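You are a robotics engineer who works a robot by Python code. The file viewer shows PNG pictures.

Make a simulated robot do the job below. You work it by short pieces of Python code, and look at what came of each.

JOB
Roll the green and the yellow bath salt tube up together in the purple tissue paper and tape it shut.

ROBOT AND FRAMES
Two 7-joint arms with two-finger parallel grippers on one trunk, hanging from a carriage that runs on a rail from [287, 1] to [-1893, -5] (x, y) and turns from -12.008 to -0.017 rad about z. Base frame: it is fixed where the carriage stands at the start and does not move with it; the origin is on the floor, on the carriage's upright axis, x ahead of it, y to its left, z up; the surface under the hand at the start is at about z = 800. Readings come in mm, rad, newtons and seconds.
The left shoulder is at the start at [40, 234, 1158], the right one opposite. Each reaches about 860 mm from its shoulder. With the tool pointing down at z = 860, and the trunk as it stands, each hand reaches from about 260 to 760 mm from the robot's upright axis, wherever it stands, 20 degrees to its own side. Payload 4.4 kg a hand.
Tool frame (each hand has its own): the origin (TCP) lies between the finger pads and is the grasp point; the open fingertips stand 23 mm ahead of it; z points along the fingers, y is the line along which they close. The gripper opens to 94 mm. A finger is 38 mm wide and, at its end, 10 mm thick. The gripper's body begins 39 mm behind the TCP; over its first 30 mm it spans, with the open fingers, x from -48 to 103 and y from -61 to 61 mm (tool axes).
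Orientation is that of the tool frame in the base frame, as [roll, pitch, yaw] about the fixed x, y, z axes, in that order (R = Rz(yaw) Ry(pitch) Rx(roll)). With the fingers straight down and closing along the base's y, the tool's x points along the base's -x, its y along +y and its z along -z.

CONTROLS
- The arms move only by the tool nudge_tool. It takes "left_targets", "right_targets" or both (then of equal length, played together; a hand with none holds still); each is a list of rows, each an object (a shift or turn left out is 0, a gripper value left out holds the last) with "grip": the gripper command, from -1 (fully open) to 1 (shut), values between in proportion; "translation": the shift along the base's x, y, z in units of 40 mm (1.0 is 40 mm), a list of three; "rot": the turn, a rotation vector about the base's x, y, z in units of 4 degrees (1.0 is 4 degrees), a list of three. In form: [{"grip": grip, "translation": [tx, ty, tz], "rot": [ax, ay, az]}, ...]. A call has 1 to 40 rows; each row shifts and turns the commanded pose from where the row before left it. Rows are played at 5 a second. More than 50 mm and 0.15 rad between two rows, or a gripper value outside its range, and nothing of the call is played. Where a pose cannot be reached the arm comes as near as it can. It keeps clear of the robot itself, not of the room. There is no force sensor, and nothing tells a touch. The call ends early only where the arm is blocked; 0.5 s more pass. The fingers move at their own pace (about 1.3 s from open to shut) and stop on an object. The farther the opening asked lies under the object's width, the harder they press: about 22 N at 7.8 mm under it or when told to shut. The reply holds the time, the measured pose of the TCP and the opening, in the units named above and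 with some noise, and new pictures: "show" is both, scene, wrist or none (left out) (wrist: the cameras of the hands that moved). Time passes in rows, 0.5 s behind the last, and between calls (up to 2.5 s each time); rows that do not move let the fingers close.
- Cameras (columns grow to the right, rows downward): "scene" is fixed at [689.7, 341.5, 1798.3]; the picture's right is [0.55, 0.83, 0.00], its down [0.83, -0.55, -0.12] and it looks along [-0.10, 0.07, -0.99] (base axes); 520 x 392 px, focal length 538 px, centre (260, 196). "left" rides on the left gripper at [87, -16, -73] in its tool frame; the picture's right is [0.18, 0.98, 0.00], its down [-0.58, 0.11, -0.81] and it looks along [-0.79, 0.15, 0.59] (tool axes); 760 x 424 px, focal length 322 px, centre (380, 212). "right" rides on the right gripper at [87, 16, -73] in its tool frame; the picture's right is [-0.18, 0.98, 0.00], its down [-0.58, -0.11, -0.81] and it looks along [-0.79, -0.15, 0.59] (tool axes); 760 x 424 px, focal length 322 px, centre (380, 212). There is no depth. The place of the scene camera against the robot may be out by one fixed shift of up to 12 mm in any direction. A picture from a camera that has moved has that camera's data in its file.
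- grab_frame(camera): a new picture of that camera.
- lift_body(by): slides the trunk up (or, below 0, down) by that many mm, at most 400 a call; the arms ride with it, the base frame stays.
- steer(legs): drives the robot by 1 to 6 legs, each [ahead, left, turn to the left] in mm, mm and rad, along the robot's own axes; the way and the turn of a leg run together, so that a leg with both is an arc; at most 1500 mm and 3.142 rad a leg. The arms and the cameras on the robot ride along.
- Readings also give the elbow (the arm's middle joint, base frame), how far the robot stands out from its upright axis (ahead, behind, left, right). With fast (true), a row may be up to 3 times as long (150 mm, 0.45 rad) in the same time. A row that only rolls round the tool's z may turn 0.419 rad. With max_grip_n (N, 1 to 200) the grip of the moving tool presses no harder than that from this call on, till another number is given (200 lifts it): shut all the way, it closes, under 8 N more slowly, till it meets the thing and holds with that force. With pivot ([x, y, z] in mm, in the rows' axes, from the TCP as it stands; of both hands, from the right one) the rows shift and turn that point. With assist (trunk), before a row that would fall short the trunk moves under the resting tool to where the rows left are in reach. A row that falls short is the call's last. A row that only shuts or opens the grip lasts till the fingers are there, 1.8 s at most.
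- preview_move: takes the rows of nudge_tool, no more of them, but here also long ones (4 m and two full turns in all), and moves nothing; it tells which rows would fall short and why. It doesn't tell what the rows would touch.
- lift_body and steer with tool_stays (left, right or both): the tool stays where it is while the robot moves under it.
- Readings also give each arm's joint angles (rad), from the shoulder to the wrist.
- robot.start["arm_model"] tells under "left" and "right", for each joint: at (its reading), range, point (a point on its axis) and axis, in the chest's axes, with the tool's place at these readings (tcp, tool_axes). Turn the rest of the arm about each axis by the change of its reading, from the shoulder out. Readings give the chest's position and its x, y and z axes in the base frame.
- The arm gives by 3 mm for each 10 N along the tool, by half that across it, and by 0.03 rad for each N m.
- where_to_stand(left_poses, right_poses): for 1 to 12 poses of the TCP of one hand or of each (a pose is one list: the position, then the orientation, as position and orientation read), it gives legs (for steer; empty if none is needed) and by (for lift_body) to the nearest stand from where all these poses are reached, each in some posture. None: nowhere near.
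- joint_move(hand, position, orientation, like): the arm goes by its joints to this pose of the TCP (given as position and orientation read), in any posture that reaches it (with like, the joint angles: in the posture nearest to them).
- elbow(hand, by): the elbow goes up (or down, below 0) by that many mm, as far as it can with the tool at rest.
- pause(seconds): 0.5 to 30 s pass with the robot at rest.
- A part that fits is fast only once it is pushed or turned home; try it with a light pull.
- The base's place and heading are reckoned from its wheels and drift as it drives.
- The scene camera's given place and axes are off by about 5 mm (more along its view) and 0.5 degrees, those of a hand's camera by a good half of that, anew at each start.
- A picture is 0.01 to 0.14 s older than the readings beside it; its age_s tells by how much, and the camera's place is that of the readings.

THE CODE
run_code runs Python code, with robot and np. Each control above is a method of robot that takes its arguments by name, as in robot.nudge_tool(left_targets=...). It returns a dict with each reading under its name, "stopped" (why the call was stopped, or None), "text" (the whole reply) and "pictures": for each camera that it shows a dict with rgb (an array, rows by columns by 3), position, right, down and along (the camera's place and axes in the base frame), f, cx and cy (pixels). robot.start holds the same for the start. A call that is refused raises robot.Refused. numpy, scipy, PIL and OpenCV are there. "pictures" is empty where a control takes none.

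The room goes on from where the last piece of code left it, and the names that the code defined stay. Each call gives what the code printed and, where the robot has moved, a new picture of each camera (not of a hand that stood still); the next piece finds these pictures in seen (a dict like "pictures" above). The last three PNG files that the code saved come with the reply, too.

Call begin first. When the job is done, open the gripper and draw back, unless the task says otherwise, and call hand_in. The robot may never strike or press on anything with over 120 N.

Request:
begin()

```text
The code runs in /workdir/runs/start0.
t: 0.0
left_position: [373.9, 438.3, 1145.4]
left_orientation: [3.141, 0.0, -3.14]
left_finger_gap: 94.1
left_joint angles: [-0.019, 2.049, 0.138, 2.049, 2.047, -1.45, 0.487]
left_elbow: [76.9, 565.9, 1334.4]
right_position: [531.4, 56.2, 1073.5]
right_orientation: [-3.141, 0.001, -3.141]
right_finger_gap: 94.0
right_joint angles: [1.667, 0.115, -1.485, 1.403, -1.492, 1.682, -1.847]
right_elbow: [412.6, -246.6, 1198.1]
trunk travel left (down, up): [-375.0, 395.0]
robot x, y, heading: [0.7, -3.8, -0.002]
stands out: [579.0, 94.0, 648.0, 312.0]
chest position: [-0.3, 0.6, 1158.6]
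chest axes: [[1.0, 0.0, 0.0], [0.0, 1.0, 0.0], [0.0, 0.0, 1.0]]
at 0 s; pictures: scene, right, left
```

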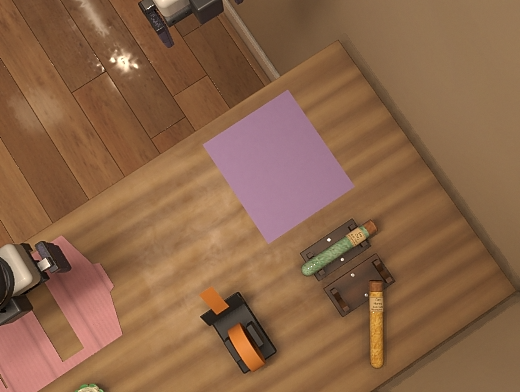

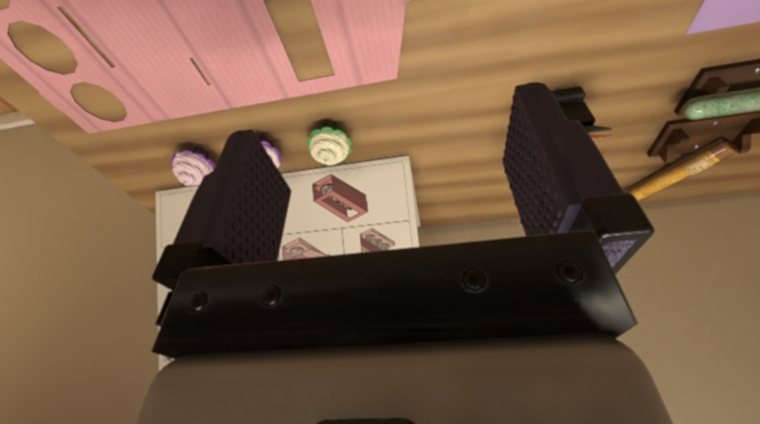

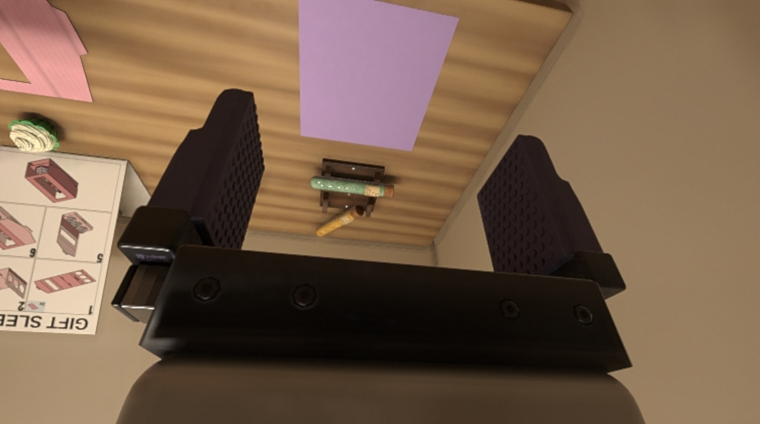

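```python
from PIL import Image
import cv2, json, time
from scipy.spatial.transform import Rotation as Rot
S=robot.start
print(S.keys())
print(S['arm_model'])
for k,p in S['pictures'].items():
    print(k,{a:(np.round(b,3) if a!='rgb' else b.shape) for a,b in p.items()})
def crop(p,box,scale,name):
    im=Image.fromarray(p['rgb']).crop(box)
    im=im.resize((int(im.width*scale),int(im.height*scale)),Image.LANCZOS); im.save(name)
def ray(p,u,v):
    d=np.array(p['along'])+np.array(p['right'])*(u-p['cx'])/p['f']+np.array(p['down'])*(v-p['cy'])/p['f']
    return np.array(p['position'],float),d/np.linalg.norm(d)
def bp(p,u,v,z=800):
    o,d=ray(p,u,v); return o+d*(z-o[2])/d[2]
def proj(p,X):
    X=np.array(X,float)-np.array(p['position']); 
    a=X@np.array(p['along']); return np.array([p['cx']+p['f']*(X@np.array(p['right']))/a,p['cy']+p['f']*(X@np.array(p['down']))/a]).T
P=S['pictures']
crop(P['scene'],(180,180,420,392),4.5,'a.png')
crop(P['left'],(280,120,440,260),6,'b.png')
for uv in [(203,145),(289,90),(354,185),(270,243),(303,271),(376,225),(377,281),(377,367),(208,292),(222,312),(337,41),(517,293)]:
    print(uv,bp(P['scene'],*uv).round())
for uv in [(300,135),(413,150),(459,17),(312,183),(394,192),(318,234),(363,210)]:
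    print(uv,bp(P['left'],*uv).round())
```

```text
dict_keys(['stopped', 'text', 't', 'left_position', 'left_orientation', 'left_finger_gap', 'left_joint angles', 'left_elbow', 'right_position', 'right_orientation', 'right_finger_gap', 'right_joint angles', 'right_elbow', 'trunk travel left (down, up)', 'robot x, y, heading', 'stands out', 'chest position', 'chest axes', 'pictures', 'arm_model'])
{'left': {'at': [-0.01937, 2.04832, 0.13788, 2.04867, 2.04692, -1.45037, 0.4873], 'range': [[-1.15192, 2.96706], [-0.40143, 2.56563], [-2.56563, 2.56563], [0.03491, 2.51327], [-2.86234, 2.86234], [-2.00713, 2.00713], [-3.00197, 3.00197]], 'point': [[40.0, 161.4, 0.0], [40.0, 234.4, 0.0], [41.0, 334.1, 51.6], [74.4, 565.0, 175.3], [180.3, 540.4, 177.0], [374.5, 437.5, 150.5], [374.5, 437.5, 95.5]], 'axis': [[0.0, -1.0, 0.0], [0.9998, 0.0, -0.0194], [-0.0089, -0.8882, -0.4594], [0.1204, 0.4551, -0.8822], [-0.8774, 0.4646, 0.1199], [-0.468, -0.8837, -0.0002], [-0.0003, -0.0001, 1.0]], 'slides': [False, False, False, False, False, False, False], 'tcp': [374.5, 437.5, -11.5], 'tool_axes': [[-1.0, -0.0003, -0.0003], [-0.0003, 1.0, 0.0001], [0.0003, 0.0001, -1.0]]}, 'right': {'at': [1.66696, 0.11519, -1.4851, 1.40272, -1.49208, 1.68162, -1.84569], 'range': [[-1.15192, 2.96706], [-0.40143, 2.56563], [-2.56563, 2.56563], [0.03491, 2.51327], [-2.86234, 2.86234], [-2.00713, 2.00713], [-3.00197, 3.00197]], 'point': [[40.0, -161.4, 0.0], [40.0, -234.3, 0.0], [151.1, -247.3, 10.7], [413.6, -246.4, 38.7], [471.6, -155.5, 52.7], [531.3, 56.2, 77.2], [531.3, 56.2, 22.2]], 'axis': [[0.0, -1.0, 0.0], [0.096, 0.0, -0.9954], [0.9888, -0.1149, 0.0953], [-0.1054, -0.085, 0.9908], [0.2696, 0.9566, 0.1107], [-0.9625, 0.2712, 0.0002], [-0.0002, 0.0001, -1.0]], 'slides': [False, False, False, False, False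, False, False], 'tcp': [531.3, 56.2, -84.8], 'tool_axes': [[-1.0, -0.0002, 0.0002], [-0.0002, 1.0, 0.0001], [-0.0002, 0.0001, -1.0]]}}
scene {'position': array([ 689.7,  341.5, 1798.3]), 'right': array([0.553, 0.833, 0.   ]), 'down': array([ 0.828, -0.549, -0.118]), 'along': array([-0.098,  0.065, -0.993]), 'f': np.float64(538.5), 'cx': np.float64(260.0), 'cy': np.float64(196.0), 'age_s': np.float64(0.031), 'rgb': (392, 520, 3)}
right {'position': array([ 445.3,   73.4, 1146.1]), 'right': array([ 0.184,  0.983, -0.   ]), 'down': array([ 0.581, -0.108,  0.807]), 'along': array([ 0.793, -0.149, -0.591]), 'f': np.float64(322.1), 'cx': np.float64(380.0), 'cy': np.float64(212.0), 'age_s': np.float64(0.023), 'rgb': (424, 760, 3)}
left {'position': array([ 286.4,  421.5, 1219.1]), 'right': array([-0.184,  0.983,  0.001]), 'down': array([0.581, 0.108, 0.807]), 'along': array([ 0.793,  0.149, -0.591]), 'f': np.float64(322.1), 'cx': np.float64(380.0), 'cy': np.float64(212.0), 'age_s': np.float64(0.026), 'rgb': (424, 760, 3)}
(203, 145) [450. 371. 800.]
(289, 90) [451. 566. 800.]
(354, 185) [671. 565. 800.]
(270, 243) [674. 374. 800.]
(303, 271) [750. 396. 800.]
(376, 225) [755. 557. 800.]
(377, 281) [840. 499. 800.]
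(377, 367) [965. 411. 800.]
(208, 292) [686. 230. 800.]
(222, 312) [730. 232. 800.]
(337, 41) [422. 698. 800.]
(517, 293) [999. 700. 800.]
(300, 135) [660. 357. 800.]
(413, 150) [658. 550. 800.]
(459, 17) [440. 548. 800.]
(312, 183) [778. 378. 800.]
(394, 192) [776. 542. 800.]
(318, 234) [965. 396. 800.]
(363, 210) [848. 489. 800.]
at 0 s; pictures: a.png, b.png
```

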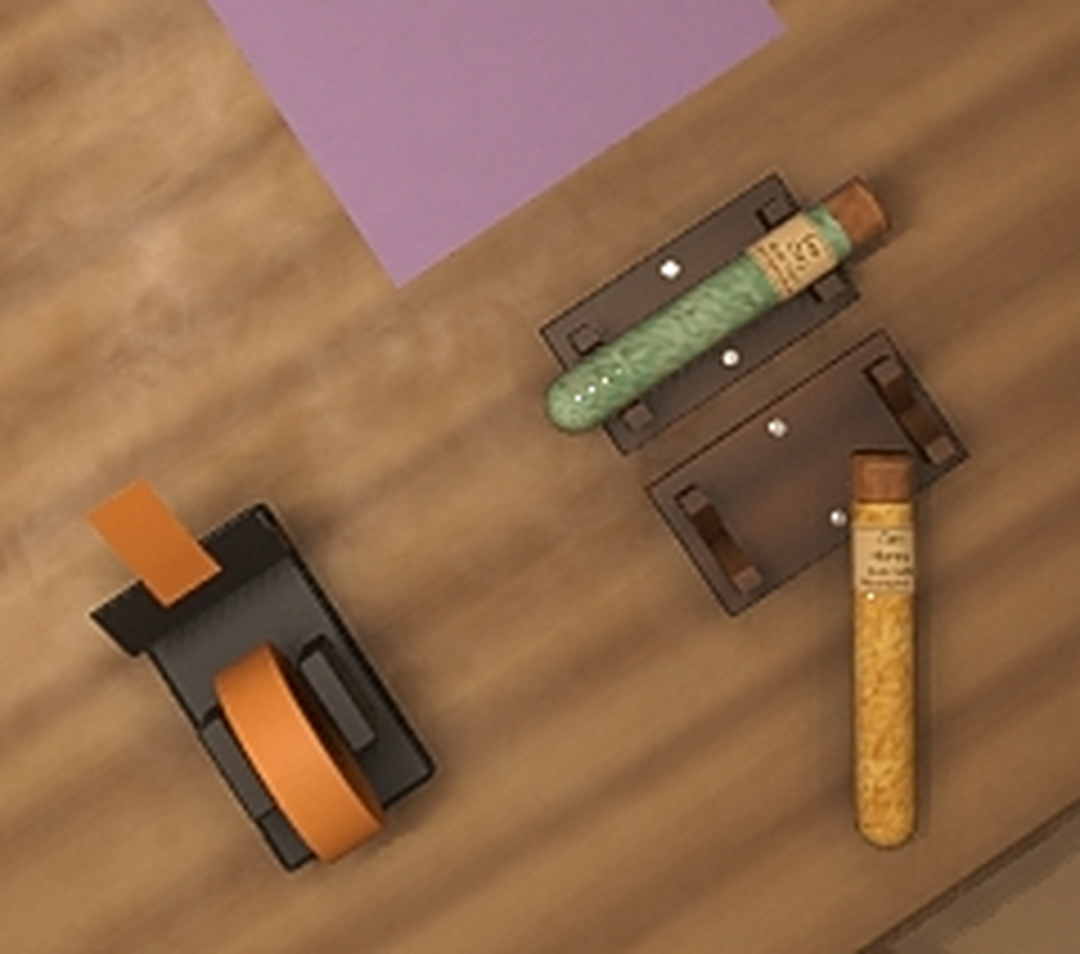

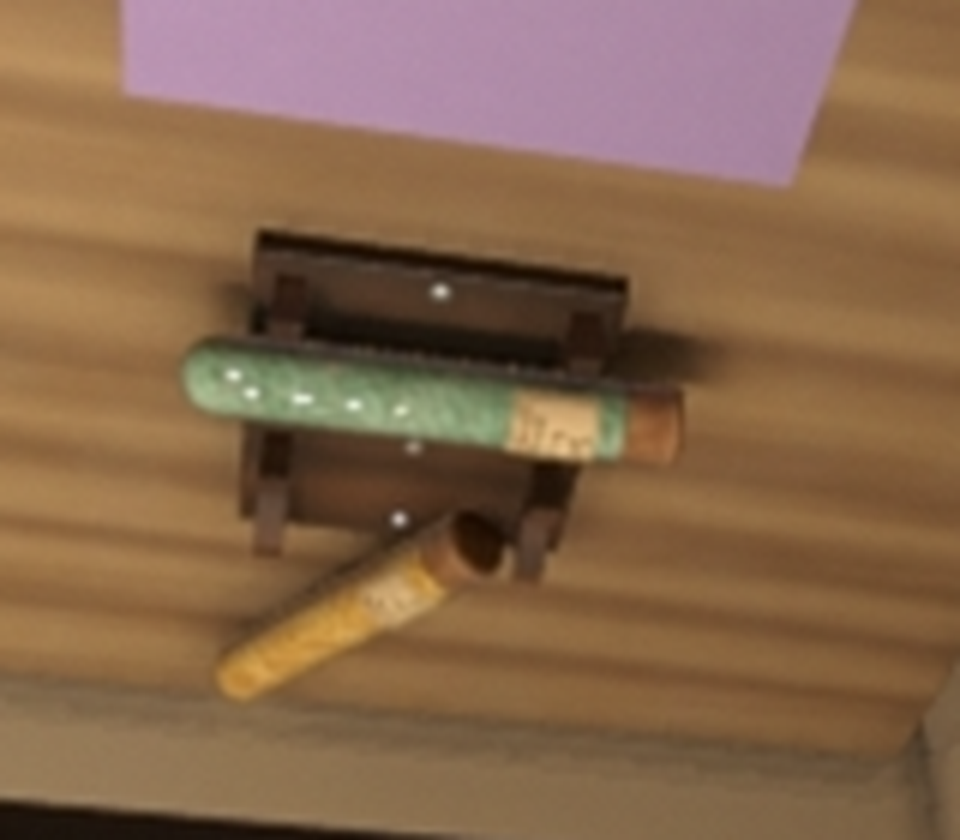

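```python
LAST={'r':S}
CMD={}
def sync(r,hands=('left','right')):
    for h in hands:
        CMD[h]=[np.array(r[h+'_position'],float),Rot.from_euler('xyz',r[h+'_orientation'])]
sync(S)
GR={'left':-1.0,'right':-1.0}
def gap2g(g): return float(np.clip(1-2*g/94.0,-1,1))
RD=Rot.from_matrix(np.array([[-1,0,0],[0,1,0],[0,0,-1.]]))
def ori(yaw=0,pitch=0,roll=0):
    # down pose, turned about z by yaw, then about base y by pitch, then base x by roll (deg)
    return Rot.from_euler('x',roll,degrees=True)*Rot.from_euler('y',pitch,degrees=True)*Rot.from_euler('z',yaw,degrees=True)*RD
def st(r,hands=('left','right')):
    for h in hands:
        R=Rot.from_euler('xyz',r[h+'_orientation'])
        e=np.degrees((R*CMD[h][1].inv()).as_rotvec())
        print(h,np.round(r[h+'_position'],1),'err',np.round(np.array(r[h+'_position'])-CMD[h][0],1),'rerr',e.round(1),'gap',r[h+'_finger_gap'],'q',np.round(r[h+'_joint angles'],2),'elb',np.round(r[h+'_elbow']))
    if r['stopped']: print('STOPPED',r['stopped'])
def seg(p0,R0,p1,R1,step,rstep,n=None):
    rv=(R1*R0.inv()).as_rotvec()
    if n is None: n=max(1,int(np.ceil(np.linalg.norm(p1-p0)/step)),int(np.ceil(np.degrees(np.linalg.norm(rv))/rstep)))
    return [(p0+(p1-p0)*i/n,Rot.from_rotvec(rv*i/n)*R0) for i in range(1,n+1)]
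def torows(h,poses,grips=None):
    p,R=CMD[h]; rows=[]
    for i,(q,Q) in enumerate(poses):
        row={'translation':[float(x) for x in (q-p)/40],'rot':[float(x) for x in np.degrees((Q*R.inv()).as_rotvec())/4]}
        if grips is not None and grips[i] is not None: row['grip']=grips[i]
        rows.append(row); p,R=q,Q
    return rows
def play(paths,grips={},show=None,quiet=False,**kw):
    n=max(len(v) for v in paths.values())
    paths={h:list(v)+[v[-1]]*(n-len(v)) for h,v in paths.items()}
    for i in range(0,n,40):
        a={}
        for h,v in paths.items():
            g=grips.get(h)
            if g is not None and not isinstance(g,list): g=[g]*n
            a[h+'_targets']=torows(h,v[i:i+40],None if g is None else g[i:i+40])
        if show and i+40>=n: a['show']=show
        r=robot.nudge_tool(**a,**kw); LAST['r']=r
        for h,v in paths.items(): CMD[h]=list(v[i:i+40][-1])
        if r['stopped']:
            st(r,paths.keys()); print(r['text']); sync(r,paths.keys()); raise RuntimeError('stopped')
    if not quiet: st(r,paths.keys())
    return r
def path(h,wps,step=30,rstep=6):
    p,R=CMD[h]; out=[]
    for w in wps:
        q=p if w[0] is None else np.array(w[0],float); Q=R if w[1] is None else w[1]
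        out+=seg(p,R,q,Q,step,rstep); p,R=q,Q
    return out
def mv(h,p=None,R=None,gap=None,step=30,rstep=6,**kw):
    return play({h:path(h,[(p,R)],step,rstep)},{} if gap is None else {h:gap2g(gap)},**kw)
def rel(h,d,**kw): return mv(h,CMD[h][0]+np.array(d,float),**kw)
def grip(h,gap,**kw):
    r=robot.nudge_tool(**{h+'_targets':[{'grip':gap2g(gap)}]},**kw); LAST['r']=r; st(r,[h]); return r
def pv(h,wps):
    r=robot.preview_move(**{h+'_targets':torows(h,[(np.array(p,float),R) for p,R in wps])}); print(r['text']); return r
def pose6(p,R): return [float(x) for x in p]+[float(x) for x in R.as_euler('xyz')]
def cam(c):
    r=robot.grab_frame(camera=c); return r['pictures'][c]
r=mv('left',[600,440,960],ori(0,25))
print(r['text'])
```

```text
left [580.3 438.  978.2] err [-19.7  -2.   18.2] rerr [-0.2 -2.3  0.1] gap 94.1 q [-1.16  2.55  0.46  1.05  2.41 -1.48  0.04] elb [ 344.  432. 1259.]
t: 2.5
left_position: [580.3, 438.0, 978.2]
left_orientation: [-3.137, -0.396, 3.141]
left_finger_gap: 94.1
left_joint angles: [-1.164, 2.55, 0.463, 1.052, 2.412, -1.482, 0.045]
left_elbow: [343.8, 431.5, 1258.9]
left hand out of reach, approached as far as the arm can: row 10 (row 10: joint 1, 2 at its end (1 is at the shoulder); short by 26.0 mm and 0.035 rad)
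right_position: [531.0, 56.7, 1073.3]
right_orientation: [-3.141, 0.001, -3.141]
right_finger_gap: 94.0
right_joint angles: [1.667, 0.115, -1.485, 1.403, -1.492, 1.681, -1.845]
right_elbow: [412.6, -246.6, 1198.1]
left joints allow a turn about the tool's z of: [2.967, -2.967]
trunk travel left (down, up): [-375.0, 395.0]
robot x, y, heading: [0.7, -3.8, -0.002]
stands out: [695.0, 94.0, 512.0, 312.0]
chest position: [-0.6, 0.9, 1159.1]
chest axes: [[1.0, 0.0001, -0.0002], [-0.0001, 1.0, 0.0003], [0.0002, -0.0003, 1.0]]
at 2 s; pictures: scene, left
```

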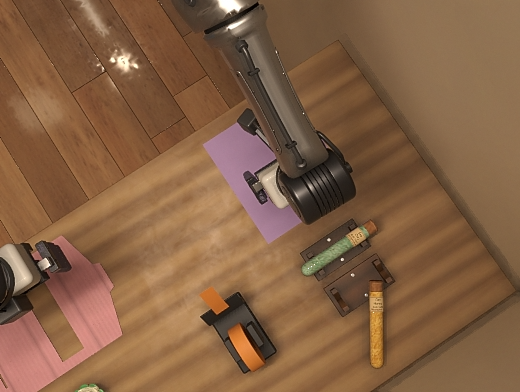

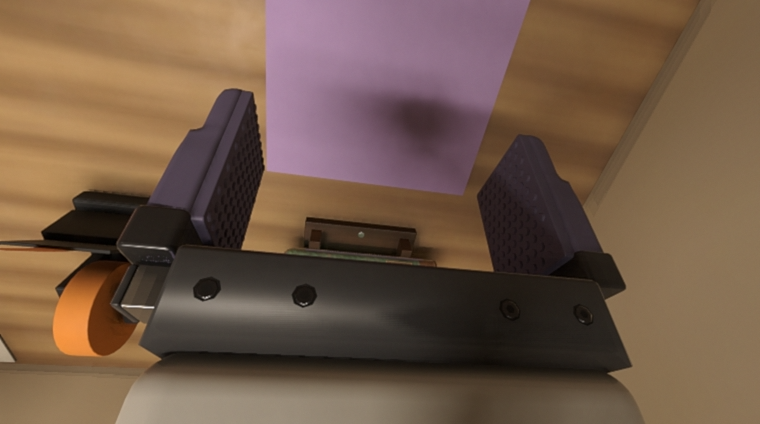

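```python
AM=S['arm_model']
from scipy.optimize import least_squares
def rodr(a,t):
    K=np.array([[0,-a[2],a[1]],[a[2],0,-a[0]],[-a[1],a[0],0]]); return np.eye(3)+np.sin(t)*K+(1-np.cos(t))*K@K
MD={h:dict(at=np.array(AM[h]['at']),rg=np.array(AM[h]['range']),pt=np.array(AM[h]['point']),ax=np.array(AM[h]['axis'])/np.linalg.norm(AM[h]['axis'],axis=1)[:,None],tcp=np.array(AM[h]['tcp']),T=np.array(AM[h]['tool_axes']).T) for h in AM}
def fk(h,q,chest=(0,0,1158.6),head=0):
    m=MD[h]; R=rodr([0,0,1],head); t=np.array(chest,float); pts=[];axs=[]
    for i in range(7):
        pts.append(R@m['pt'][i]+t); axs.append(R@m['ax'][i])
        Ri=rodr(m['ax'][i],q[i]-m['at'][i]); t=t+R@(m['pt'][i]-Ri@m['pt'][i]); R=R@Ri
    return R@m['tcp']+t,R@m['T'],np.array(pts),np.array(axs)
r=LAST['r']
print(fk('left',r['left_joint angles'],r['chest position'])[0],r['left_position'])
def ik1(h,p,R,q0,chest,head=0,it=60,wq=0.0):
    m=MD[h]; q=np.array(q0,float); Rm=R.as_matrix(); lo,hi=m['rg'][:,0]+.03,m['rg'][:,1]-.03
    for k in range(it):
        P_,R_,pts,axs=fk(h,q,chest,head)
        e=np.r_[(p-P_)/200,Rot.from_matrix(Rm@R_.T).as_rotvec()]
        if np.linalg.norm(e)<1e-3: return q,pts
        J=np.vstack([np.cross(axs,P_-pts).T/200,axs.T])
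        free=np.ones(7)
        for _ in range(2):
            Jf=J*free; dq=Jf.T@np.linalg.solve(Jf@Jf.T+0.003*np.eye(6),e)
            free=free*~(((q<=lo)&(dq<0))|((q>=hi)&(dq>0)))
        dq*=min(1,0.5/max(1e-9,np.abs(dq).max())); q=np.clip(q+dq,lo,hi)
    return None,None
rng=np.random.default_rng(0)
def iks(h,p,R,chest,head=0,n=25):
    m=MD[h]; out=[]
    for i in range(n):
        q,pts=ik1(h,np.array(p,float),R,rng.uniform(m['rg'][:,0],m['rg'][:,1]),chest,head)
        if q is not None: out.append((np.minimum(q-m['rg'][:,0],m['rg'][:,1]-q).min(),q,pts))
    out.sort(key=lambda a:-a[0]); return out
def play(paths,grips={},show=None,quiet=False,**kw):
    n=max(len(v) for v in paths.values())
    paths={h:list(v)+[v[-1]]*(n-len(v)) for h,v in paths.items()}
    for i in range(0,n,40):
        a={}
        for h,v in paths.items():
            g=grips.get(h)
            if g is not None and not isinstance(g,list): g=[g]*n
            a[h+'_targets']=torows(h,v[i:i+40],None if g is None else g[i:i+40])
        if show and i+40>=n: a['show']=show
        r=robot.nudge_tool(**a,**kw); LAST['r']=r
        for h,v in paths.items(): CMD[h]=list(v[i:i+40][-1])
        if r['stopped'] or 'out of reach' in r['text'] or 'blocked' in r['text']:
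            st(r,paths.keys()); print(r['text']); sync(r,paths.keys()); raise RuntimeError('stopped')
    if not quiet: st(r,paths.keys())
    return r
sync(r,['left'])
for h,p,R in [('left',[900,455,825],ori(55)),('left',[750,470,840],ori(90)),('left',[750,470,840],ori(-90)),('left',[520,470,825],ori(90)),('left',[520,470,825],ori(-90)),('right',[560,400,825],ori(90)),('right',[560,400,825],ori(90,0,40)),('right',[560,300,825],ori(90,0,20))]:
    for chest in [(0,0,1158),(150,0,1158),(280,0,1158),(150,0,1300)]:
        o=iks(h,p,R,chest,n=12)
        print(h,p,chest,len(o),(round(o[0][0],2),o[0][1].round(2),o[0][2][3].round()) if o else None)
```

```text
[580.05367484 437.4371481  978.7379404 ] [580.3, 438.0, 978.2]
left [900, 455, 825] (0, 0, 1158) 0 None
left [900, 455, 825] (150, 0, 1158) 0 None
left [900, 455, 825] (280, 0, 1158) 3 (np.float64(0.41), array([ 0.92,  0.7 , -0.74,  1.01, -2.17,  1.6 , -2.09]), array([573., 459., 995.]))
left [900, 455, 825] (150, 0, 1300) 0 None
left [750, 470, 840] (0, 0, 1158) 0 None
left [750, 470, 840] (150, 0, 1158) 7 (np.float64(0.53), array([ 1.07,  0.87, -1.12,  1.12, -1.88,  1.48, -1.38]), array([ 427.,  502., 1042.]))
left [750, 470, 840] (280, 0, 1158) 9 (np.float64(0.78), array([ 1.31,  1.24, -1.68,  1.68, -1.7 ,  1.22, -1.11]), array([ 464.,  579., 1116.]))
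left [750, 470, 840] (150, 0, 1300) 8 (np.float64(0.69), array([ 1.07,  0.69, -1.53,  0.73, -1.62,  1.09, -1.53]), array([ 460.,  450., 1153.]))
left [750, 470, 840] (0, 0, 1158) 0 None
left [750, 470, 840] (150, 0, 1158) 4 (np.float64(0.44), array([ 0.95,  0.82, -0.88,  1.12,  1.11, -1.57, -1.42]), array([ 424.,  492., 1016.]))
left [750, 470, 840] (280, 0, 1158) 8 (np.float64(0.58), array([ 0.8 ,  1.2 , -1.01,  1.68, -1.85,  1.42,  1.99]), array([ 445.,  574., 1059.]))
left [750, 470, 840] (150, 0, 1300) 3 (np.float64(0.69), array([ 0.96,  0.68, -1.22,  0.73,  1.29, -1.19, -1.55]), array([ 450.,  446., 1131.]))
left [520, 470, 825] (0, 0, 1158) 7 (np.float64(0.72), array([ 1.15,  1.11, -1.46,  1.47, -1.73,  1.29, -1.19]), array([ 219.,  556., 1082.]))
left [520, 470, 825] (150, 0, 1158) 8 (np.float64(0.51), array([ 1.54,  1.45, -2.06,  1.97,  1.35, -1.1 ,  2.15]), array([ 264.,  602., 1141.]))
left [520, 470, 825] (280, 0, 1158) 10 (np.float64(0.24), array([-0.49,  2.03, -0.54,  2.28,  1.08, -0.52,  2.55]), array([ 415.,  578., 1277.]))
left [520, 470, 825] (150, 0, 1300) 10 (np.float64(0.82), array([ 0.18,  1.15, -0.73,  1.69,  1.05, -1.15,  2.  ]), array([ 244.,  567., 1134.]))
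left [520, 470, 825] (0, 0, 1158) 7 (np.float64(0.39), array([ 0.64,  0.95, -0.64,  1.47,  1.08, -1.62, -1.3 ]), array([198., 529., 987.]))
left [520, 470, 825] (150, 0, 1158) 8 (np.float64(0.54), array([ 1.18,  1.46, -1.67,  1.97, -1.82,  1.15,  2.14]), array([ 256.,  603., 1128.]))
left [520, 470, 825] (280, 0, 1158) 9 (np.float64(0.24), array([-0.71,  0.92,  0.5 ,  2.28,  1.  , -1.66, -1.27]), array([201., 541., 976.]))
left [520, 470, 825] (150, 0, 1300) 7 (np.float64(0.82), array([ 0.86,  1.25, -1.63,  1.69, -1.95,  0.88,  2.15]), array([ 300.,  580., 1202.]))
right [560, 400, 825] (0, 0, 1158) 0 None
right [560, 400, 825] (150, 0, 1158) 0 None
right [560, 400, 825] (280, 0, 1158) 0 None
right [560, 400, 825] (150, 0, 1300) 0 None
right [560, 400, 825] (0, 0, 1158) 0 None
right [560, 400, 825] (150, 0, 1158) 0 None
right [560, 400, 825] (280, 0, 1158) 0 None
right [560, 400, 825] (150, 0, 1300) 0 None
right [560, 300, 825] (0, 0, 1158) 0 None
right [560, 300, 825] (150, 0, 1158) 4 (np.float64(0.04), array([ 1.06, -0.36, -1.5 ,  1.09,  1.09, -1.22, -0.15]), array([488., -74., 995.]))
right [560, 300, 825] (280, 0, 1158) 6 (np.float64(0.06), array([ 1.01, -0.34, -1.64,  1.45, -2.19,  1.29, -2.9 ]), array([608., -79., 974.]))
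right [560, 300, 825] (150, 0, 1300) 0 None
at 2 s; pictures: none, as the robot has not moved
```

```python
for uv in [(275,80),(226,3)]: print('baseboard',bp(P['scene'],*uv,0).round())
for uv in [(60,237),(103,264),(113,285),(122,335),(0,252),(200,125),(337,41)]: print(uv,bp(P['scene'],*uv,800).round())
r=mv('left',[540,380,980],ori(0,0))
r=robot.elbow(hand='left',by=-170); st(r,['left']); print(r['text'])
```

```text
baseboard [204. 726.   0.]
baseboard [-123.  738.    0.]
(60, 237) [450.  57. 800.]
(103, 264) [536.  97. 800.]
(113, 285) [579.  92. 800.]
(122, 335) [664.  59. 800.]
(0, 252) [412. -50. 800.]
(200, 125) [415. 387. 800.]
(337, 41) [422. 698. 800.]
left [538.9 379.6 979.7] err [-1.1 -0.4 -0.3] rerr [ 0.5 -0.1  0.1] gap 94.1 q [-0.88  2.42  0.4   1.66  2.12 -0.95  0.45] elb [ 281.  474. 1321.]
left [539.  379.5 979.2] err [-1.  -0.5 -0.8] rerr [0.5 0.1 0.1] gap 94.1 q [-1.16  2.19  0.92  1.66  1.78 -1.26  0.59] elb [ 266.  527. 1238.]
t: 5.0
left_position: [539.0, 379.5, 979.2]
left_orientation: [3.133, -0.001, -3.14]
left_finger_gap: 94.1
left_joint angles: [-1.157, 2.187, 0.916, 1.656, 1.785, -1.257, 0.592]
left_elbow: [265.8, 527.1, 1238.5]
left hand out of reach, approached as far as the arm can: row 1
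right_position: [531.3, 56.3, 1073.3]
right_orientation: [-3.141, 0.001, -3.141]
right_finger_gap: 94.0
right_joint angles: [1.665, 0.115, -1.487, 1.403, -1.494, 1.679, -1.845]
right_elbow: [414.7, -247.4, 1195.9]
trunk travel left (down, up): [-375.0, 395.0]
robot x, y, heading: [0.7, -3.8, -0.002]
stands out: [594.0, 94.0, 607.0, 312.0]
chest position: [-0.7, -0.8, 1159.4]
chest axes: [[1.0, 0.0, 0.0], [0.0, 1.0, 0.0], [0.0, 0.0, 1.0]]
at 5 s; pictures: scene, left
```

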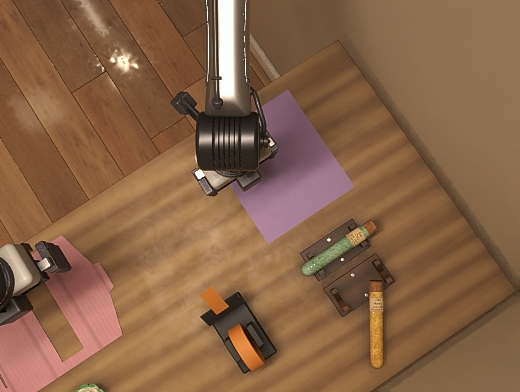

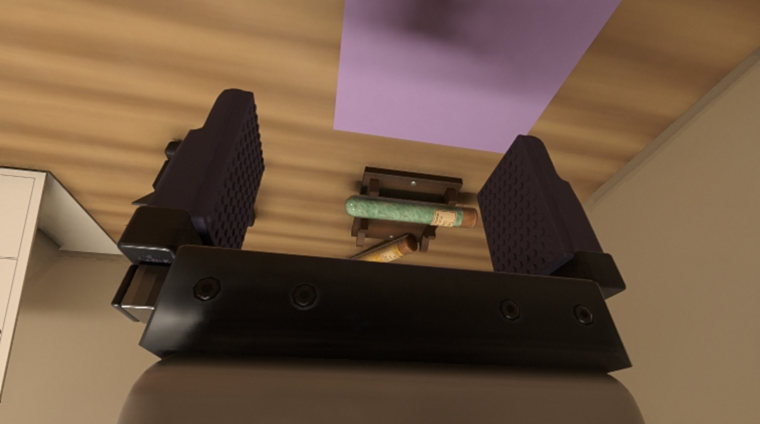

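```python
def jm(h,p,R,like=None):
    a=dict(hand=h,position=[float(x) for x in p],orientation=[float(x) for x in R.as_euler('xyz')])
    if like is not None: a['like']=[float(x) for x in like]
    r=robot.joint_move(**a); LAST['r']=r; CMD[h]=[np.array(p,float),R]; st(r,[h]); return r
r=mv('right',[430,-150,1073])
r=mv('left',[540,300,1060])
q,pts=ik1('left',np.array([540,300,1060.]),ori(0),[1.15,1.1,-1.46,1.47,-1.73,1.29,0.4],(0,0,1159))
print(q,pts[3])
r=jm('left',[540,300,1060],ori(0),q); print(r['text'])
```

```text
right [ 429.4 -151.2 1070.8] err [-0.6 -1.2 -2.2] rerr [ 0.1 -0.1  0. ] gap 94.0 q [ 1.63  0.73 -1.42  2.1  -1.43  1.71 -1.76] elb [ 340. -462. 1183.]
left [ 540.4  299.9 1058.6] err [ 0.4 -0.1 -1.4] rerr [0.5 0.1 0.1] gap 94.1 q [-0.94  2.38  0.81  1.71  1.98 -1.26  0.7 ] elb [ 282.  477. 1310.]
Traceback (most recent call last):
  File "code5", line 9, in <module>
    print(q,pts[3])
            ~~~^^^
TypeError: 'NoneType' object is not subscriptable
at 8 s; pictures: scene, right, left
```

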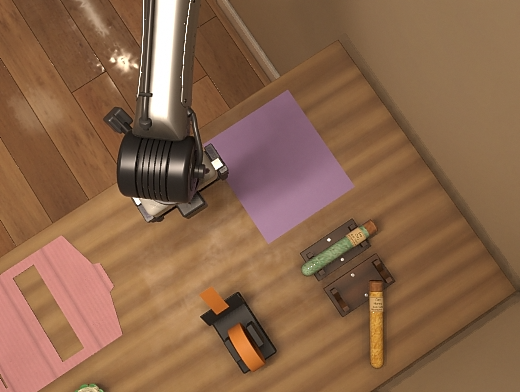

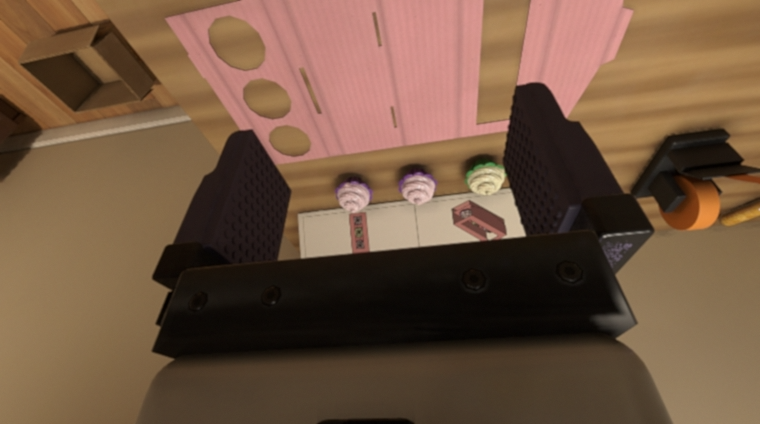

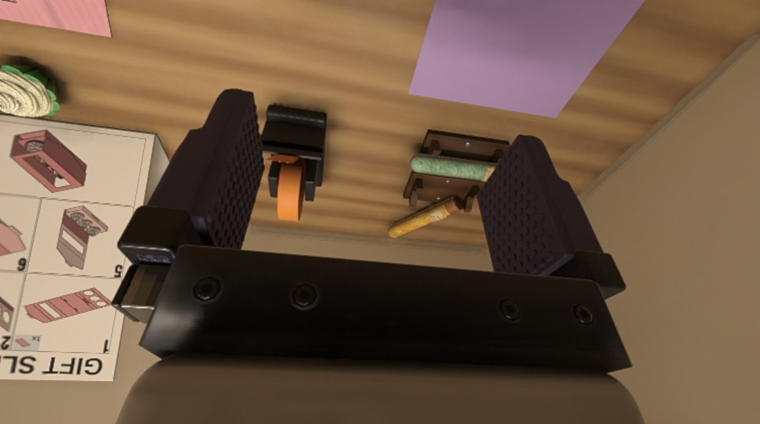

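```python
def ik1(h,p,R,q0,chest,head=0,it=40,wq=0.0):
    m=MD[h]; Rm=R.as_matrix(); lo,hi=m['rg'][:,0]+.03,m['rg'][:,1]-.03; p=np.array(p,float)
    q0=np.clip(np.array(q0,float),lo+1e-3,hi-1e-3)
    def f(q):
        P_,R_,pts,axs=fk(h,q,chest,head)
        return np.r_[(P_-p)/200,Rot.from_matrix(R_@Rm.T).as_rotvec(),0.003*(q-q0)]
    def jac(q):
        P_,R_,pts,axs=fk(h,q,chest,head)
        return np.vstack([np.cross(axs,P_-pts).T/200,axs.T,0.003*np.eye(7)])
    s=least_squares(f,q0,jac,bounds=(lo,hi),max_nfev=it)
    if np.linalg.norm(s.fun[:6])>4e-3: return None,None
    return s.x,fk(h,s.x,chest,head)[2]
for o in iks('left',[540,300,1060],ori(0),(0,0,1159),n=30): print(round(o[0],2),o[1].round(2),o[2][3].round())
print(ik1('left',np.array([540,300,1060.]),ori(0),[1.15,1.1,-1.46,1.47,-1.73,1.29,0.4],(0,0,1159)))
```

```text
0.52 [ 2.03  0.86 -2.05  1.71  1.85 -1.42  0.76] [ 285.  500. 1263.]
0.42 [ 2.09  0.84 -2.14  1.71  1.89 -1.36  0.74] [ 283.  494. 1279.]
0.4 [ 1.77  0.91 -1.67  1.71 -1.45  1.61 -2.35] [ 290.  511. 1205.]
0.33 [ 1.68  0.91 -1.54  1.71 -1.49  1.67 -2.34] [ 293.  511. 1186.]
0.26 [ 1.58  0.9  -1.4   1.71 -1.54  1.74 -2.34] [ 296.  510. 1166.]
0.22 [ 1.51  0.9  -1.3   1.71  1.56 -1.79  0.81] [ 298.  508. 1151.]
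0.2 [ 1.48  0.89 -1.27  1.71 -1.59  1.81 -2.33] [ 298.  507. 1146.]
0.09 [ 1.35  0.85 -1.07  1.71  1.46 -1.92  0.8 ] [ 304.  499. 1115.]
0.09 [ 1.34  0.85 -1.06  1.71 -1.68  1.92 -2.34] [ 304.  498. 1113.]
0.03 [ 1.28  0.83 -0.97  1.71 -1.73  1.98 -2.35] [ 306.  492. 1098.]
0.03 [ 2.32  0.67 -2.54  1.71 -1.01  1.13 -2.52] [ 280.  454. 1347.]
0.03 [-1.12  2.28  1.11  1.71 -1.3   1.42 -2.38] [ 285.  501. 1261.]
0.03 [ 1.28  0.83 -0.96  1.71  1.42 -1.98  0.79] [ 306.  492. 1098.]
0.03 [ 2.31 -0.37  2.51  1.71  0.85  1.    2.36] [ 320.  116. 1379.]
0.03 [ 2.32  0.67 -2.54  1.71  2.13 -1.13  0.62] [ 280.  454. 1347.]
0.03 [ 1.28  0.83 -0.97  1.71 -1.73  1.98 -2.35] [ 306.  492. 1098.]
0.03 [ 2.31 -0.37  2.51  1.71  0.85  1.    2.36] [ 320.  116. 1379.]
0.03 [ 1.28  0.83 -0.96  1.71  1.42 -1.98  0.79] [ 306.  492. 1098.]
0.03 [ 1.28  0.83 -0.96  1.71  1.42 -1.98  0.79] [ 306.  492. 1098.]
0.03 [ 2.32 -0.36  2.54  1.71  0.82  0.99  2.38] [ 319.  121. 1383.]
(None, None)
at 8 s; pictures: none, as the robot has not moved
```

```python
r=jm('left',[500,330,1040],ori(0),[1.85,0.95,-1.85,1.8,1.75,-1.5,0.77]); print(r['text'])
```

```text
left [ 499.6  329.3 1040.2] err [-0.4 -0.7  0.2] rerr [-0.2  0.2  0.1] gap 94.1 q [ 1.82  1.04 -1.78  1.85  1.7  -1.55  0.8 ] elb [ 252.  543. 1207.]
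t: 14.7
left_position: [499.6, 329.3, 1040.2]
left_orientation: [-3.138, -0.003, -3.14]
left_finger_gap: 94.1
left_joint angles: [1.819, 1.04, -1.775, 1.854, 1.698, -1.546, 0.799]
left_elbow: [252.1, 542.6, 1207.3]
right_position: [429.6, -151.6, 1071.0]
right_orientation: [-3.141, 0.001, -3.141]
right_finger_gap: 94.0
right_joint angles: [1.642, 0.731, -1.428, 2.1, -1.428, 1.707, -1.759]
right_elbow: [339.8, -460.2, 1185.3]
trunk travel left (down, up): [-375.0, 395.0]
robot x, y, heading: [0.7, -3.8, -0.002]
stands out: [555.0, 94.0, 617.0, 531.0]
chest position: [-0.6, -0.8, 1159.0]
chest axes: [[1.0, 0.0, 0.0001], [0.0, 1.0, 0.0], [-0.0001, 0.0, 1.0]]
at 15 s; pictures: scene, left
```

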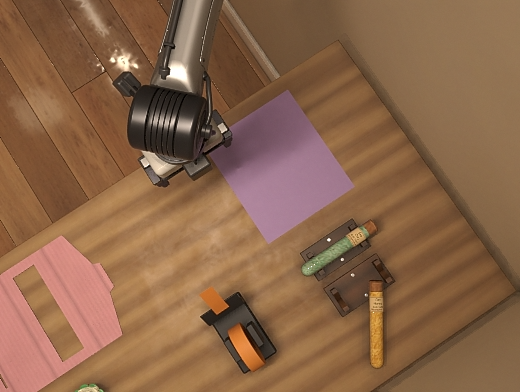

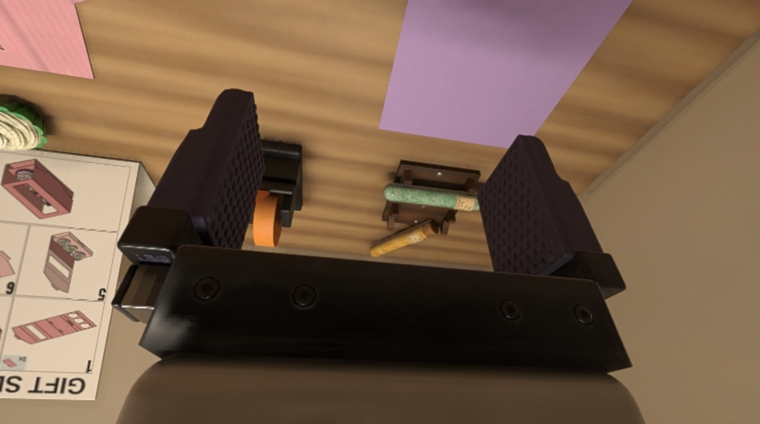

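```python
V={}
def snap(name,c='left',save=None):
    V[name]=cam(c)
    if save: Image.fromarray(V[name]['rgb']).save(save)
    return V[name]
mv('left',[610,235,890],ori(0,-15)); snap('tape1',save='a.png')
mv('left',[620,330,880],ori(-45,-10)); snap('tape2',save='b.png')
mv('left',[620,450,870],ori(0,-15)); snap('tube1',save='c.png')
```

```text
left [610.6 235.7 891. ] err [0.6 0.7 1. ] rerr [0.  0.  0.1] gap 94.1 q [ 1.55  0.7  -1.85  1.57  1.33 -1.12  0.96] elb [ 345.  451. 1145.]
left [619.8 331.3 880. ] err [-0.2  1.3  0. ] rerr [ 0.1 -0.2 -0.1] gap 94.1 q [ 1.54  0.8  -1.87  1.42  1.48 -1.1  -0.13] elb [ 322.  482. 1141.]
left [620.6 448.8 871.8] err [ 0.6 -1.2  1.8] rerr [ 0.3  0.  -0. ] gap 94.1 q [ 1.51  0.96 -1.85  1.32  1.51 -1.    0.4 ] elb [ 278.  525. 1133.]
at 21 s; pictures: scene, left, a.png, b.png, c.png
```

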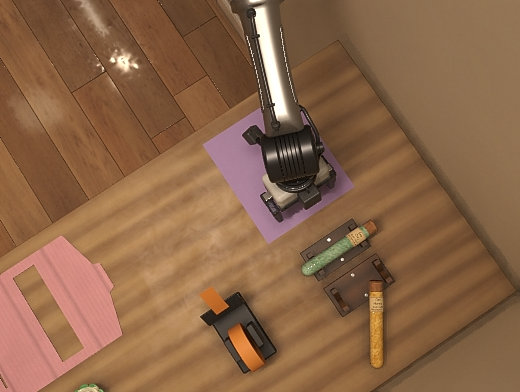

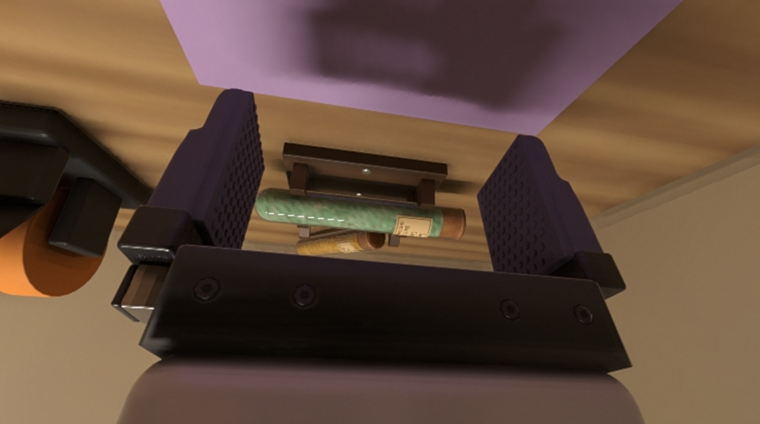

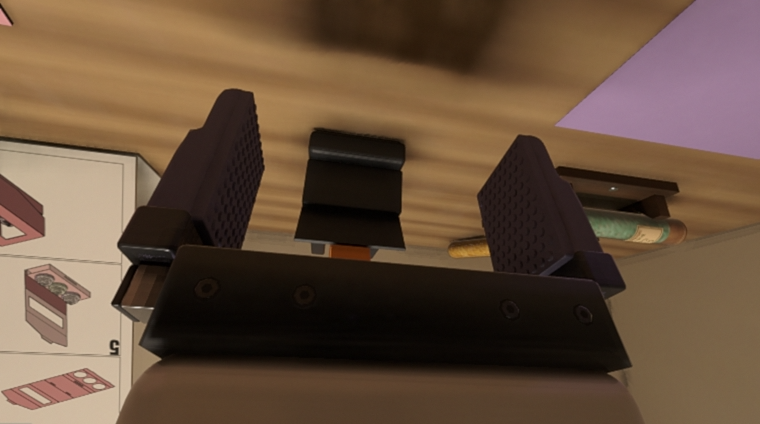

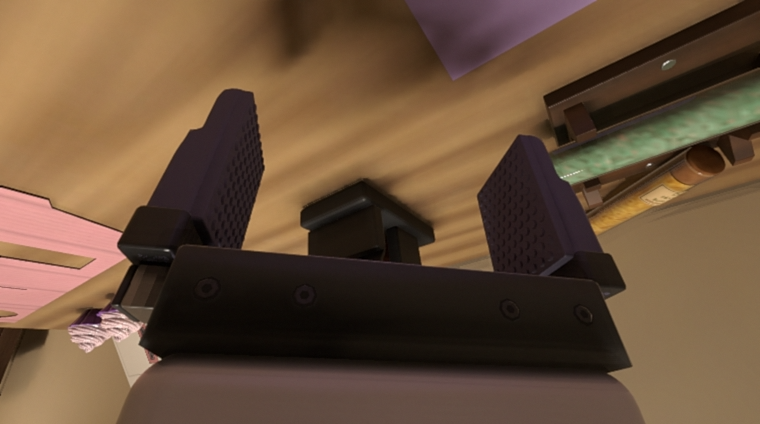

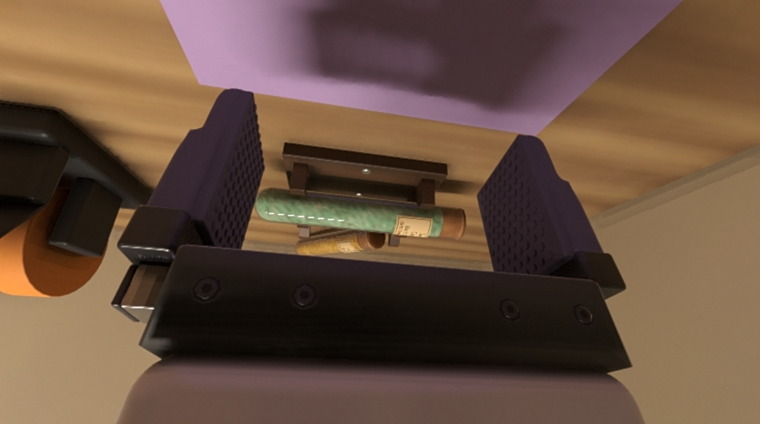

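```python
mv('left',[600,420,980],ori(0,0),quiet=True)
mv('left',[610,235,980],ori(0,0)); snap('tape3',save='a.png')
mv('left',[650,335,960],ori(-55,0)); snap('tape4',save='b.png')
mv('left',[560,300,930],ori(-20,-25)); snap('tape5',save='c.png')
snap('sc1','scene')
```

```text
left [610.1 233.7 980.5] err [ 0.1 -1.3  0.5] rerr [ 0.1  0.3 -0.1] gap 94.1 q [ 1.63  0.65 -1.75  1.42  1.64 -1.44  0.77] elb [ 356.  432. 1186.]
left [649.8 336.3 959.9] err [-0.2  1.3 -0.1] rerr [-0.3  0.2  0.1] gap 94.1 q [ 1.55  0.7  -1.69  1.16  1.61 -1.45 -0.5 ] elb [ 345.  452. 1161.]
left [560.4 299.  931.5] err [ 0.4 -1.   1.5] rerr [ 0.1 -0.2  0.2] gap 94.1 q [ 1.48  1.   -1.69  1.89  1.09 -1.15  0.67] elb [ 267.  533. 1135.]
at 28 s; pictures: scene, left, a.png, b.png, c.png
```

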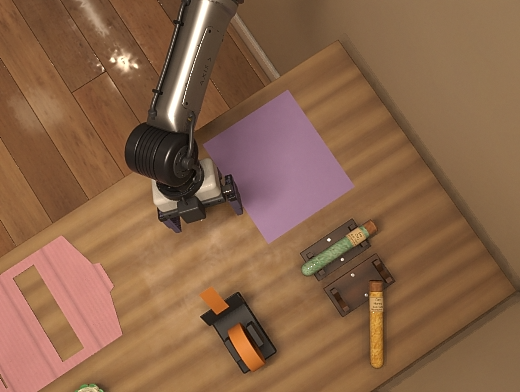

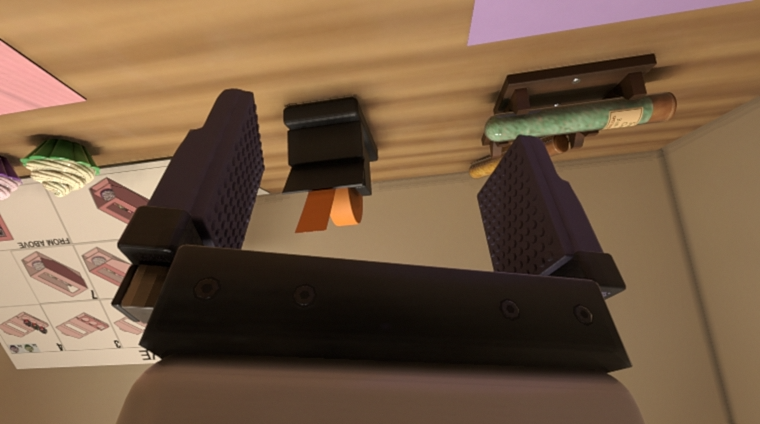

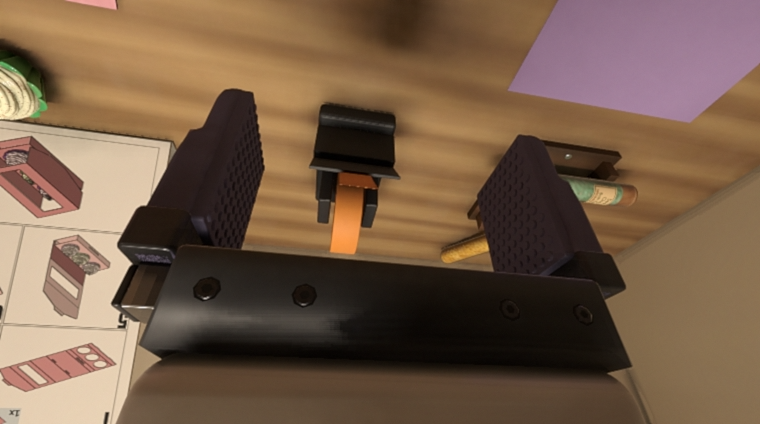

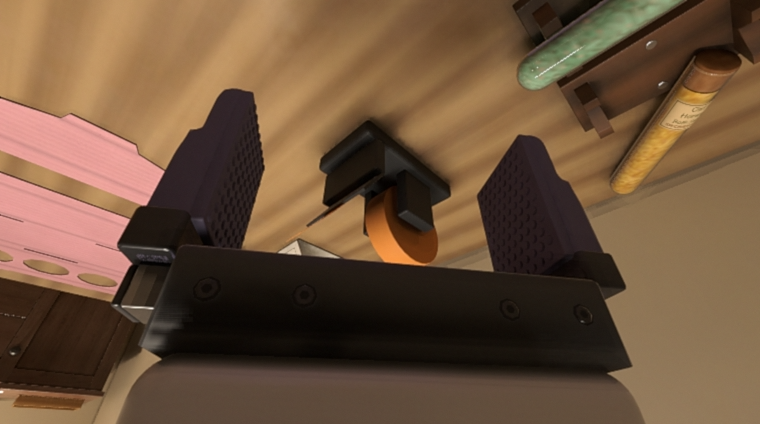

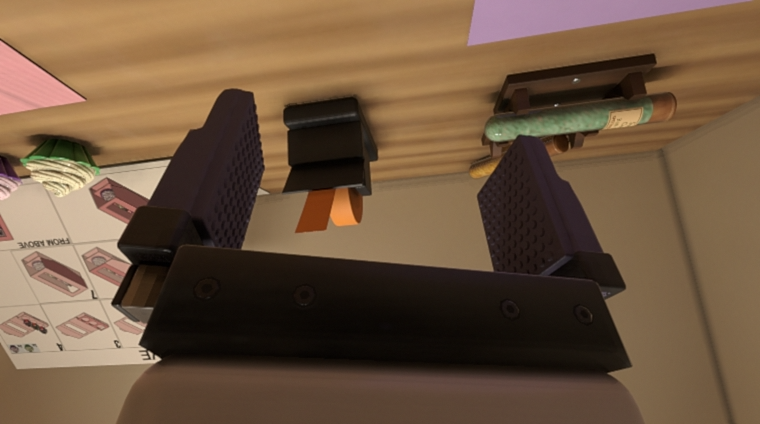

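```python
from PIL import ImageDraw
def zoom(p,box,scale,gamma=1.0,grid=10):
    a=p['rgb'].astype(float)/255; a=(a**gamma*255).astype(np.uint8)
    im=Image.fromarray(a).crop(box); im=im.resize((int(im.width*scale),int(im.height*scale)),Image.BICUBIC)
    d=ImageDraw.Draw(im)
    if grid:
        for x in range((box[0]//grid+1)*grid,box[2],grid):
            X=(x-box[0])*scale; d.line([X,0,X,6],fill='white'); d.text((X-8,7),str(x),fill='white')
        for y in range((box[1]//grid+1)*grid,box[3],grid):
            Y=(y-box[1])*scale; d.line([0,Y,6,Y],fill='white'); d.text((8,Y-5),str(y),fill='white')
    return im
def mont(ims,name,cols=2):
    w=max(i.width for i in ims);h=max(i.height for i in ims);rows=(len(ims)+cols-1)//cols
    M=Image.new('RGB',(w*cols,h*rows))
    for k,i in enumerate(ims): M.paste(i,((k%cols)*w,(k//cols)*h))
    M.save(name)
def tri(obs):
    A=np.zeros((3,3));b=np.zeros(3)
    for p,u,v in obs:
        o,d=ray(p,u,v); M=np.eye(3)-np.outer(d,d); w=1 if p['f']<400 else 0.2; A+=w*M;b+=w*M@o
    X=np.linalg.solve(A,b); return X.round(1),[ (proj(p,X)-[u,v]).round(1) for p,u,v in obs]
mont([zoom(V['tape3'],(300,130,410,230),5,.6),zoom(V['tape4'],(295,140,405,240),5,.6),zoom(V['tape5'],(275,145,385,245),5,.6),zoom(V['sc1'],(190,275,245,325),10,.7)],'a.png')
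```

```text
at 28 s; pictures: a.png
```

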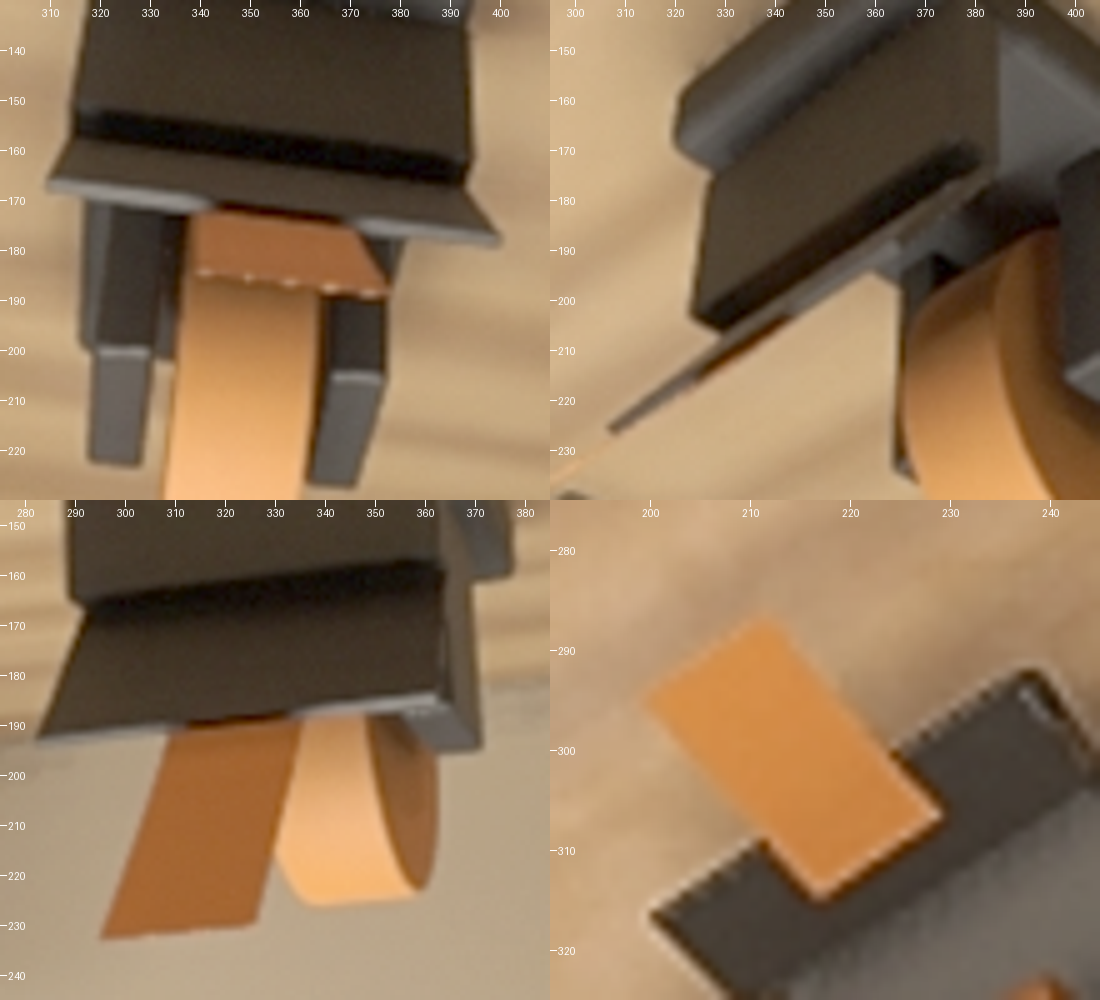

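```python
print('tape free R(-y)',tri([(V['tape3'],338.5,184.3),(V['tape5'],295,232.7)]),tri([(V['tape3'],338.5,184.3),(V['tape5'],295,232.7),(V['sc1'],199.3,294.7)]))
print('tape free L',tri([(V['tape3'],377.8,189),(V['tape5'],326.5,229.5)]),tri([(V['tape3'],377.8,189),(V['tape5'],326.5,229.5),(V['sc1'],211.7,286.5)]))
print('ledge R',tri([(V['tape3'],309.7,167),(V['tape5'],282.3,193),(V['tape4'],307,225.5)]))
print('ledge L',tri([(V['tape3'],399.7,178),(V['tape5'],362,185.5),(V['tape4'],364,189)]))
print('paper far right',tri([(V['tape3'],509.5,91),(V['tape5'],469,45.5),(V['tape2'],454.5,79.5),(V['tube1'],199.5,84.5),(V['tape1'],556,126)]))
print('paper far left',tri([(V['tape3'],691.5,122),(V['tube1'],537,135.5),(P['left'],413,150)]))
print('green tip',tri([(V['tape5'],497,128),(V['tube1'],270,205),(V['tape4'],533,75)]))
print('cork',tri([(V['tape5'],673,105),(V['tube1'],464,224),(V['tape3'],634,196)]))
```

```text
tape free R(-y) (array([672.4, 220.1, 922. ]), [array([0.9, 0.9]), array([-1. , -0.4])]) (array([675.9, 220.4, 920.5]), [array([1.1, 2.7]), array([ 1.2, -2. ]), array([-6.9,  0.1])])
tape free L (array([672.3, 244.3, 921.9]), [array([0.6, 0.7]), array([-0.7, -0.4])]) (array([676.2, 244.8, 920.2]), [array([0.4, 2.6]), array([ 1.6, -2. ]), array([-6.4, -0.1])])
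ledge R (array([701.4, 197.7, 883. ]), [array([-0.1,  0.3]), array([-0.4,  0.5]), array([ 0.2, -0.8])])
ledge L (array([701.3, 266.6, 883.6]), [array([0.4, 1.2]), array([-1.,  0.]), array([ 0. , -1.2])])
paper far right (array([660.2, 357.8, 802.4]), [array([ 0.4, -0.2]), array([-1.3,  2.1]), array([ 0.7, -0.5]), array([ 0.4, -1.8]), array([ 0.2, -0.3])])
paper far left (array([661.6, 549.8, 798.9]), [array([0.3, 0.5]), array([ 2.4, -3.5]), array([-0.7,  0.9])])
green tip (array([737. , 387.8, 834.6]), [array([-1.7,  2.4]), array([ 0.3, -1.3]), array([ 1.3, -2.8])])
cork (array([732.3, 531.4, 835.4]), [array([-0.9,  1.9]), array([ 1., -1.]), array([-0.1, -0.6])])
at 28 s; pictures: none, as the robot has not moved
```

```python
mv('left',[560,454,900],ori(0,0),quiet=True)
mv('left',[560,454,832],step=15)
for z in np.arange(828,820,-1.0):
    r=mv('left',[560,454,z],quiet=True)
    e=np.array(r['left_position'])-CMD['left'][0]
    print(z,np.round(r['left_position'],1),e.round(1),r['left_orientation'])
    if e[2]>2.2: break
```

```text
left [559.7 451.8 833.2] err [-0.3 -2.2  1.2] rerr [-0.1  0.1 -0.3] gap 94.1 q [ 1.37  1.   -1.73  1.35  1.54 -1.23  0.36] elb [ 262.  533. 1104.]
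828.0 [560.8 455.1 829. ] [0.8 1.1 1. ] [-3.138, -0.001, 3.138]
827.0 [560.6 452.8 827.9] [ 0.6 -1.2  0.9] [-3.14, -0.001, 3.138]
826.0 [559.2 454.9 825.8] [-0.8  0.9 -0.2] [-3.14, -0.001, 3.138]
825.0 [559.2 454.8 825.9] [-0.8  0.8  0.9] [-3.14, -0.001, 3.138]
824.0 [560.6 454.3 825.2] [0.6 0.3 1.2] [-3.14, -0.001, 3.138]
823.0 [560.7 454.3 825. ] [0.7 0.3 2. ] [-3.14, -0.001, 3.138]
822.0 [560.7 454.2 824.9] [0.7 0.2 2.9] [-3.14, -0.001, 3.138]
at 34 s; pictures: scene, left
```

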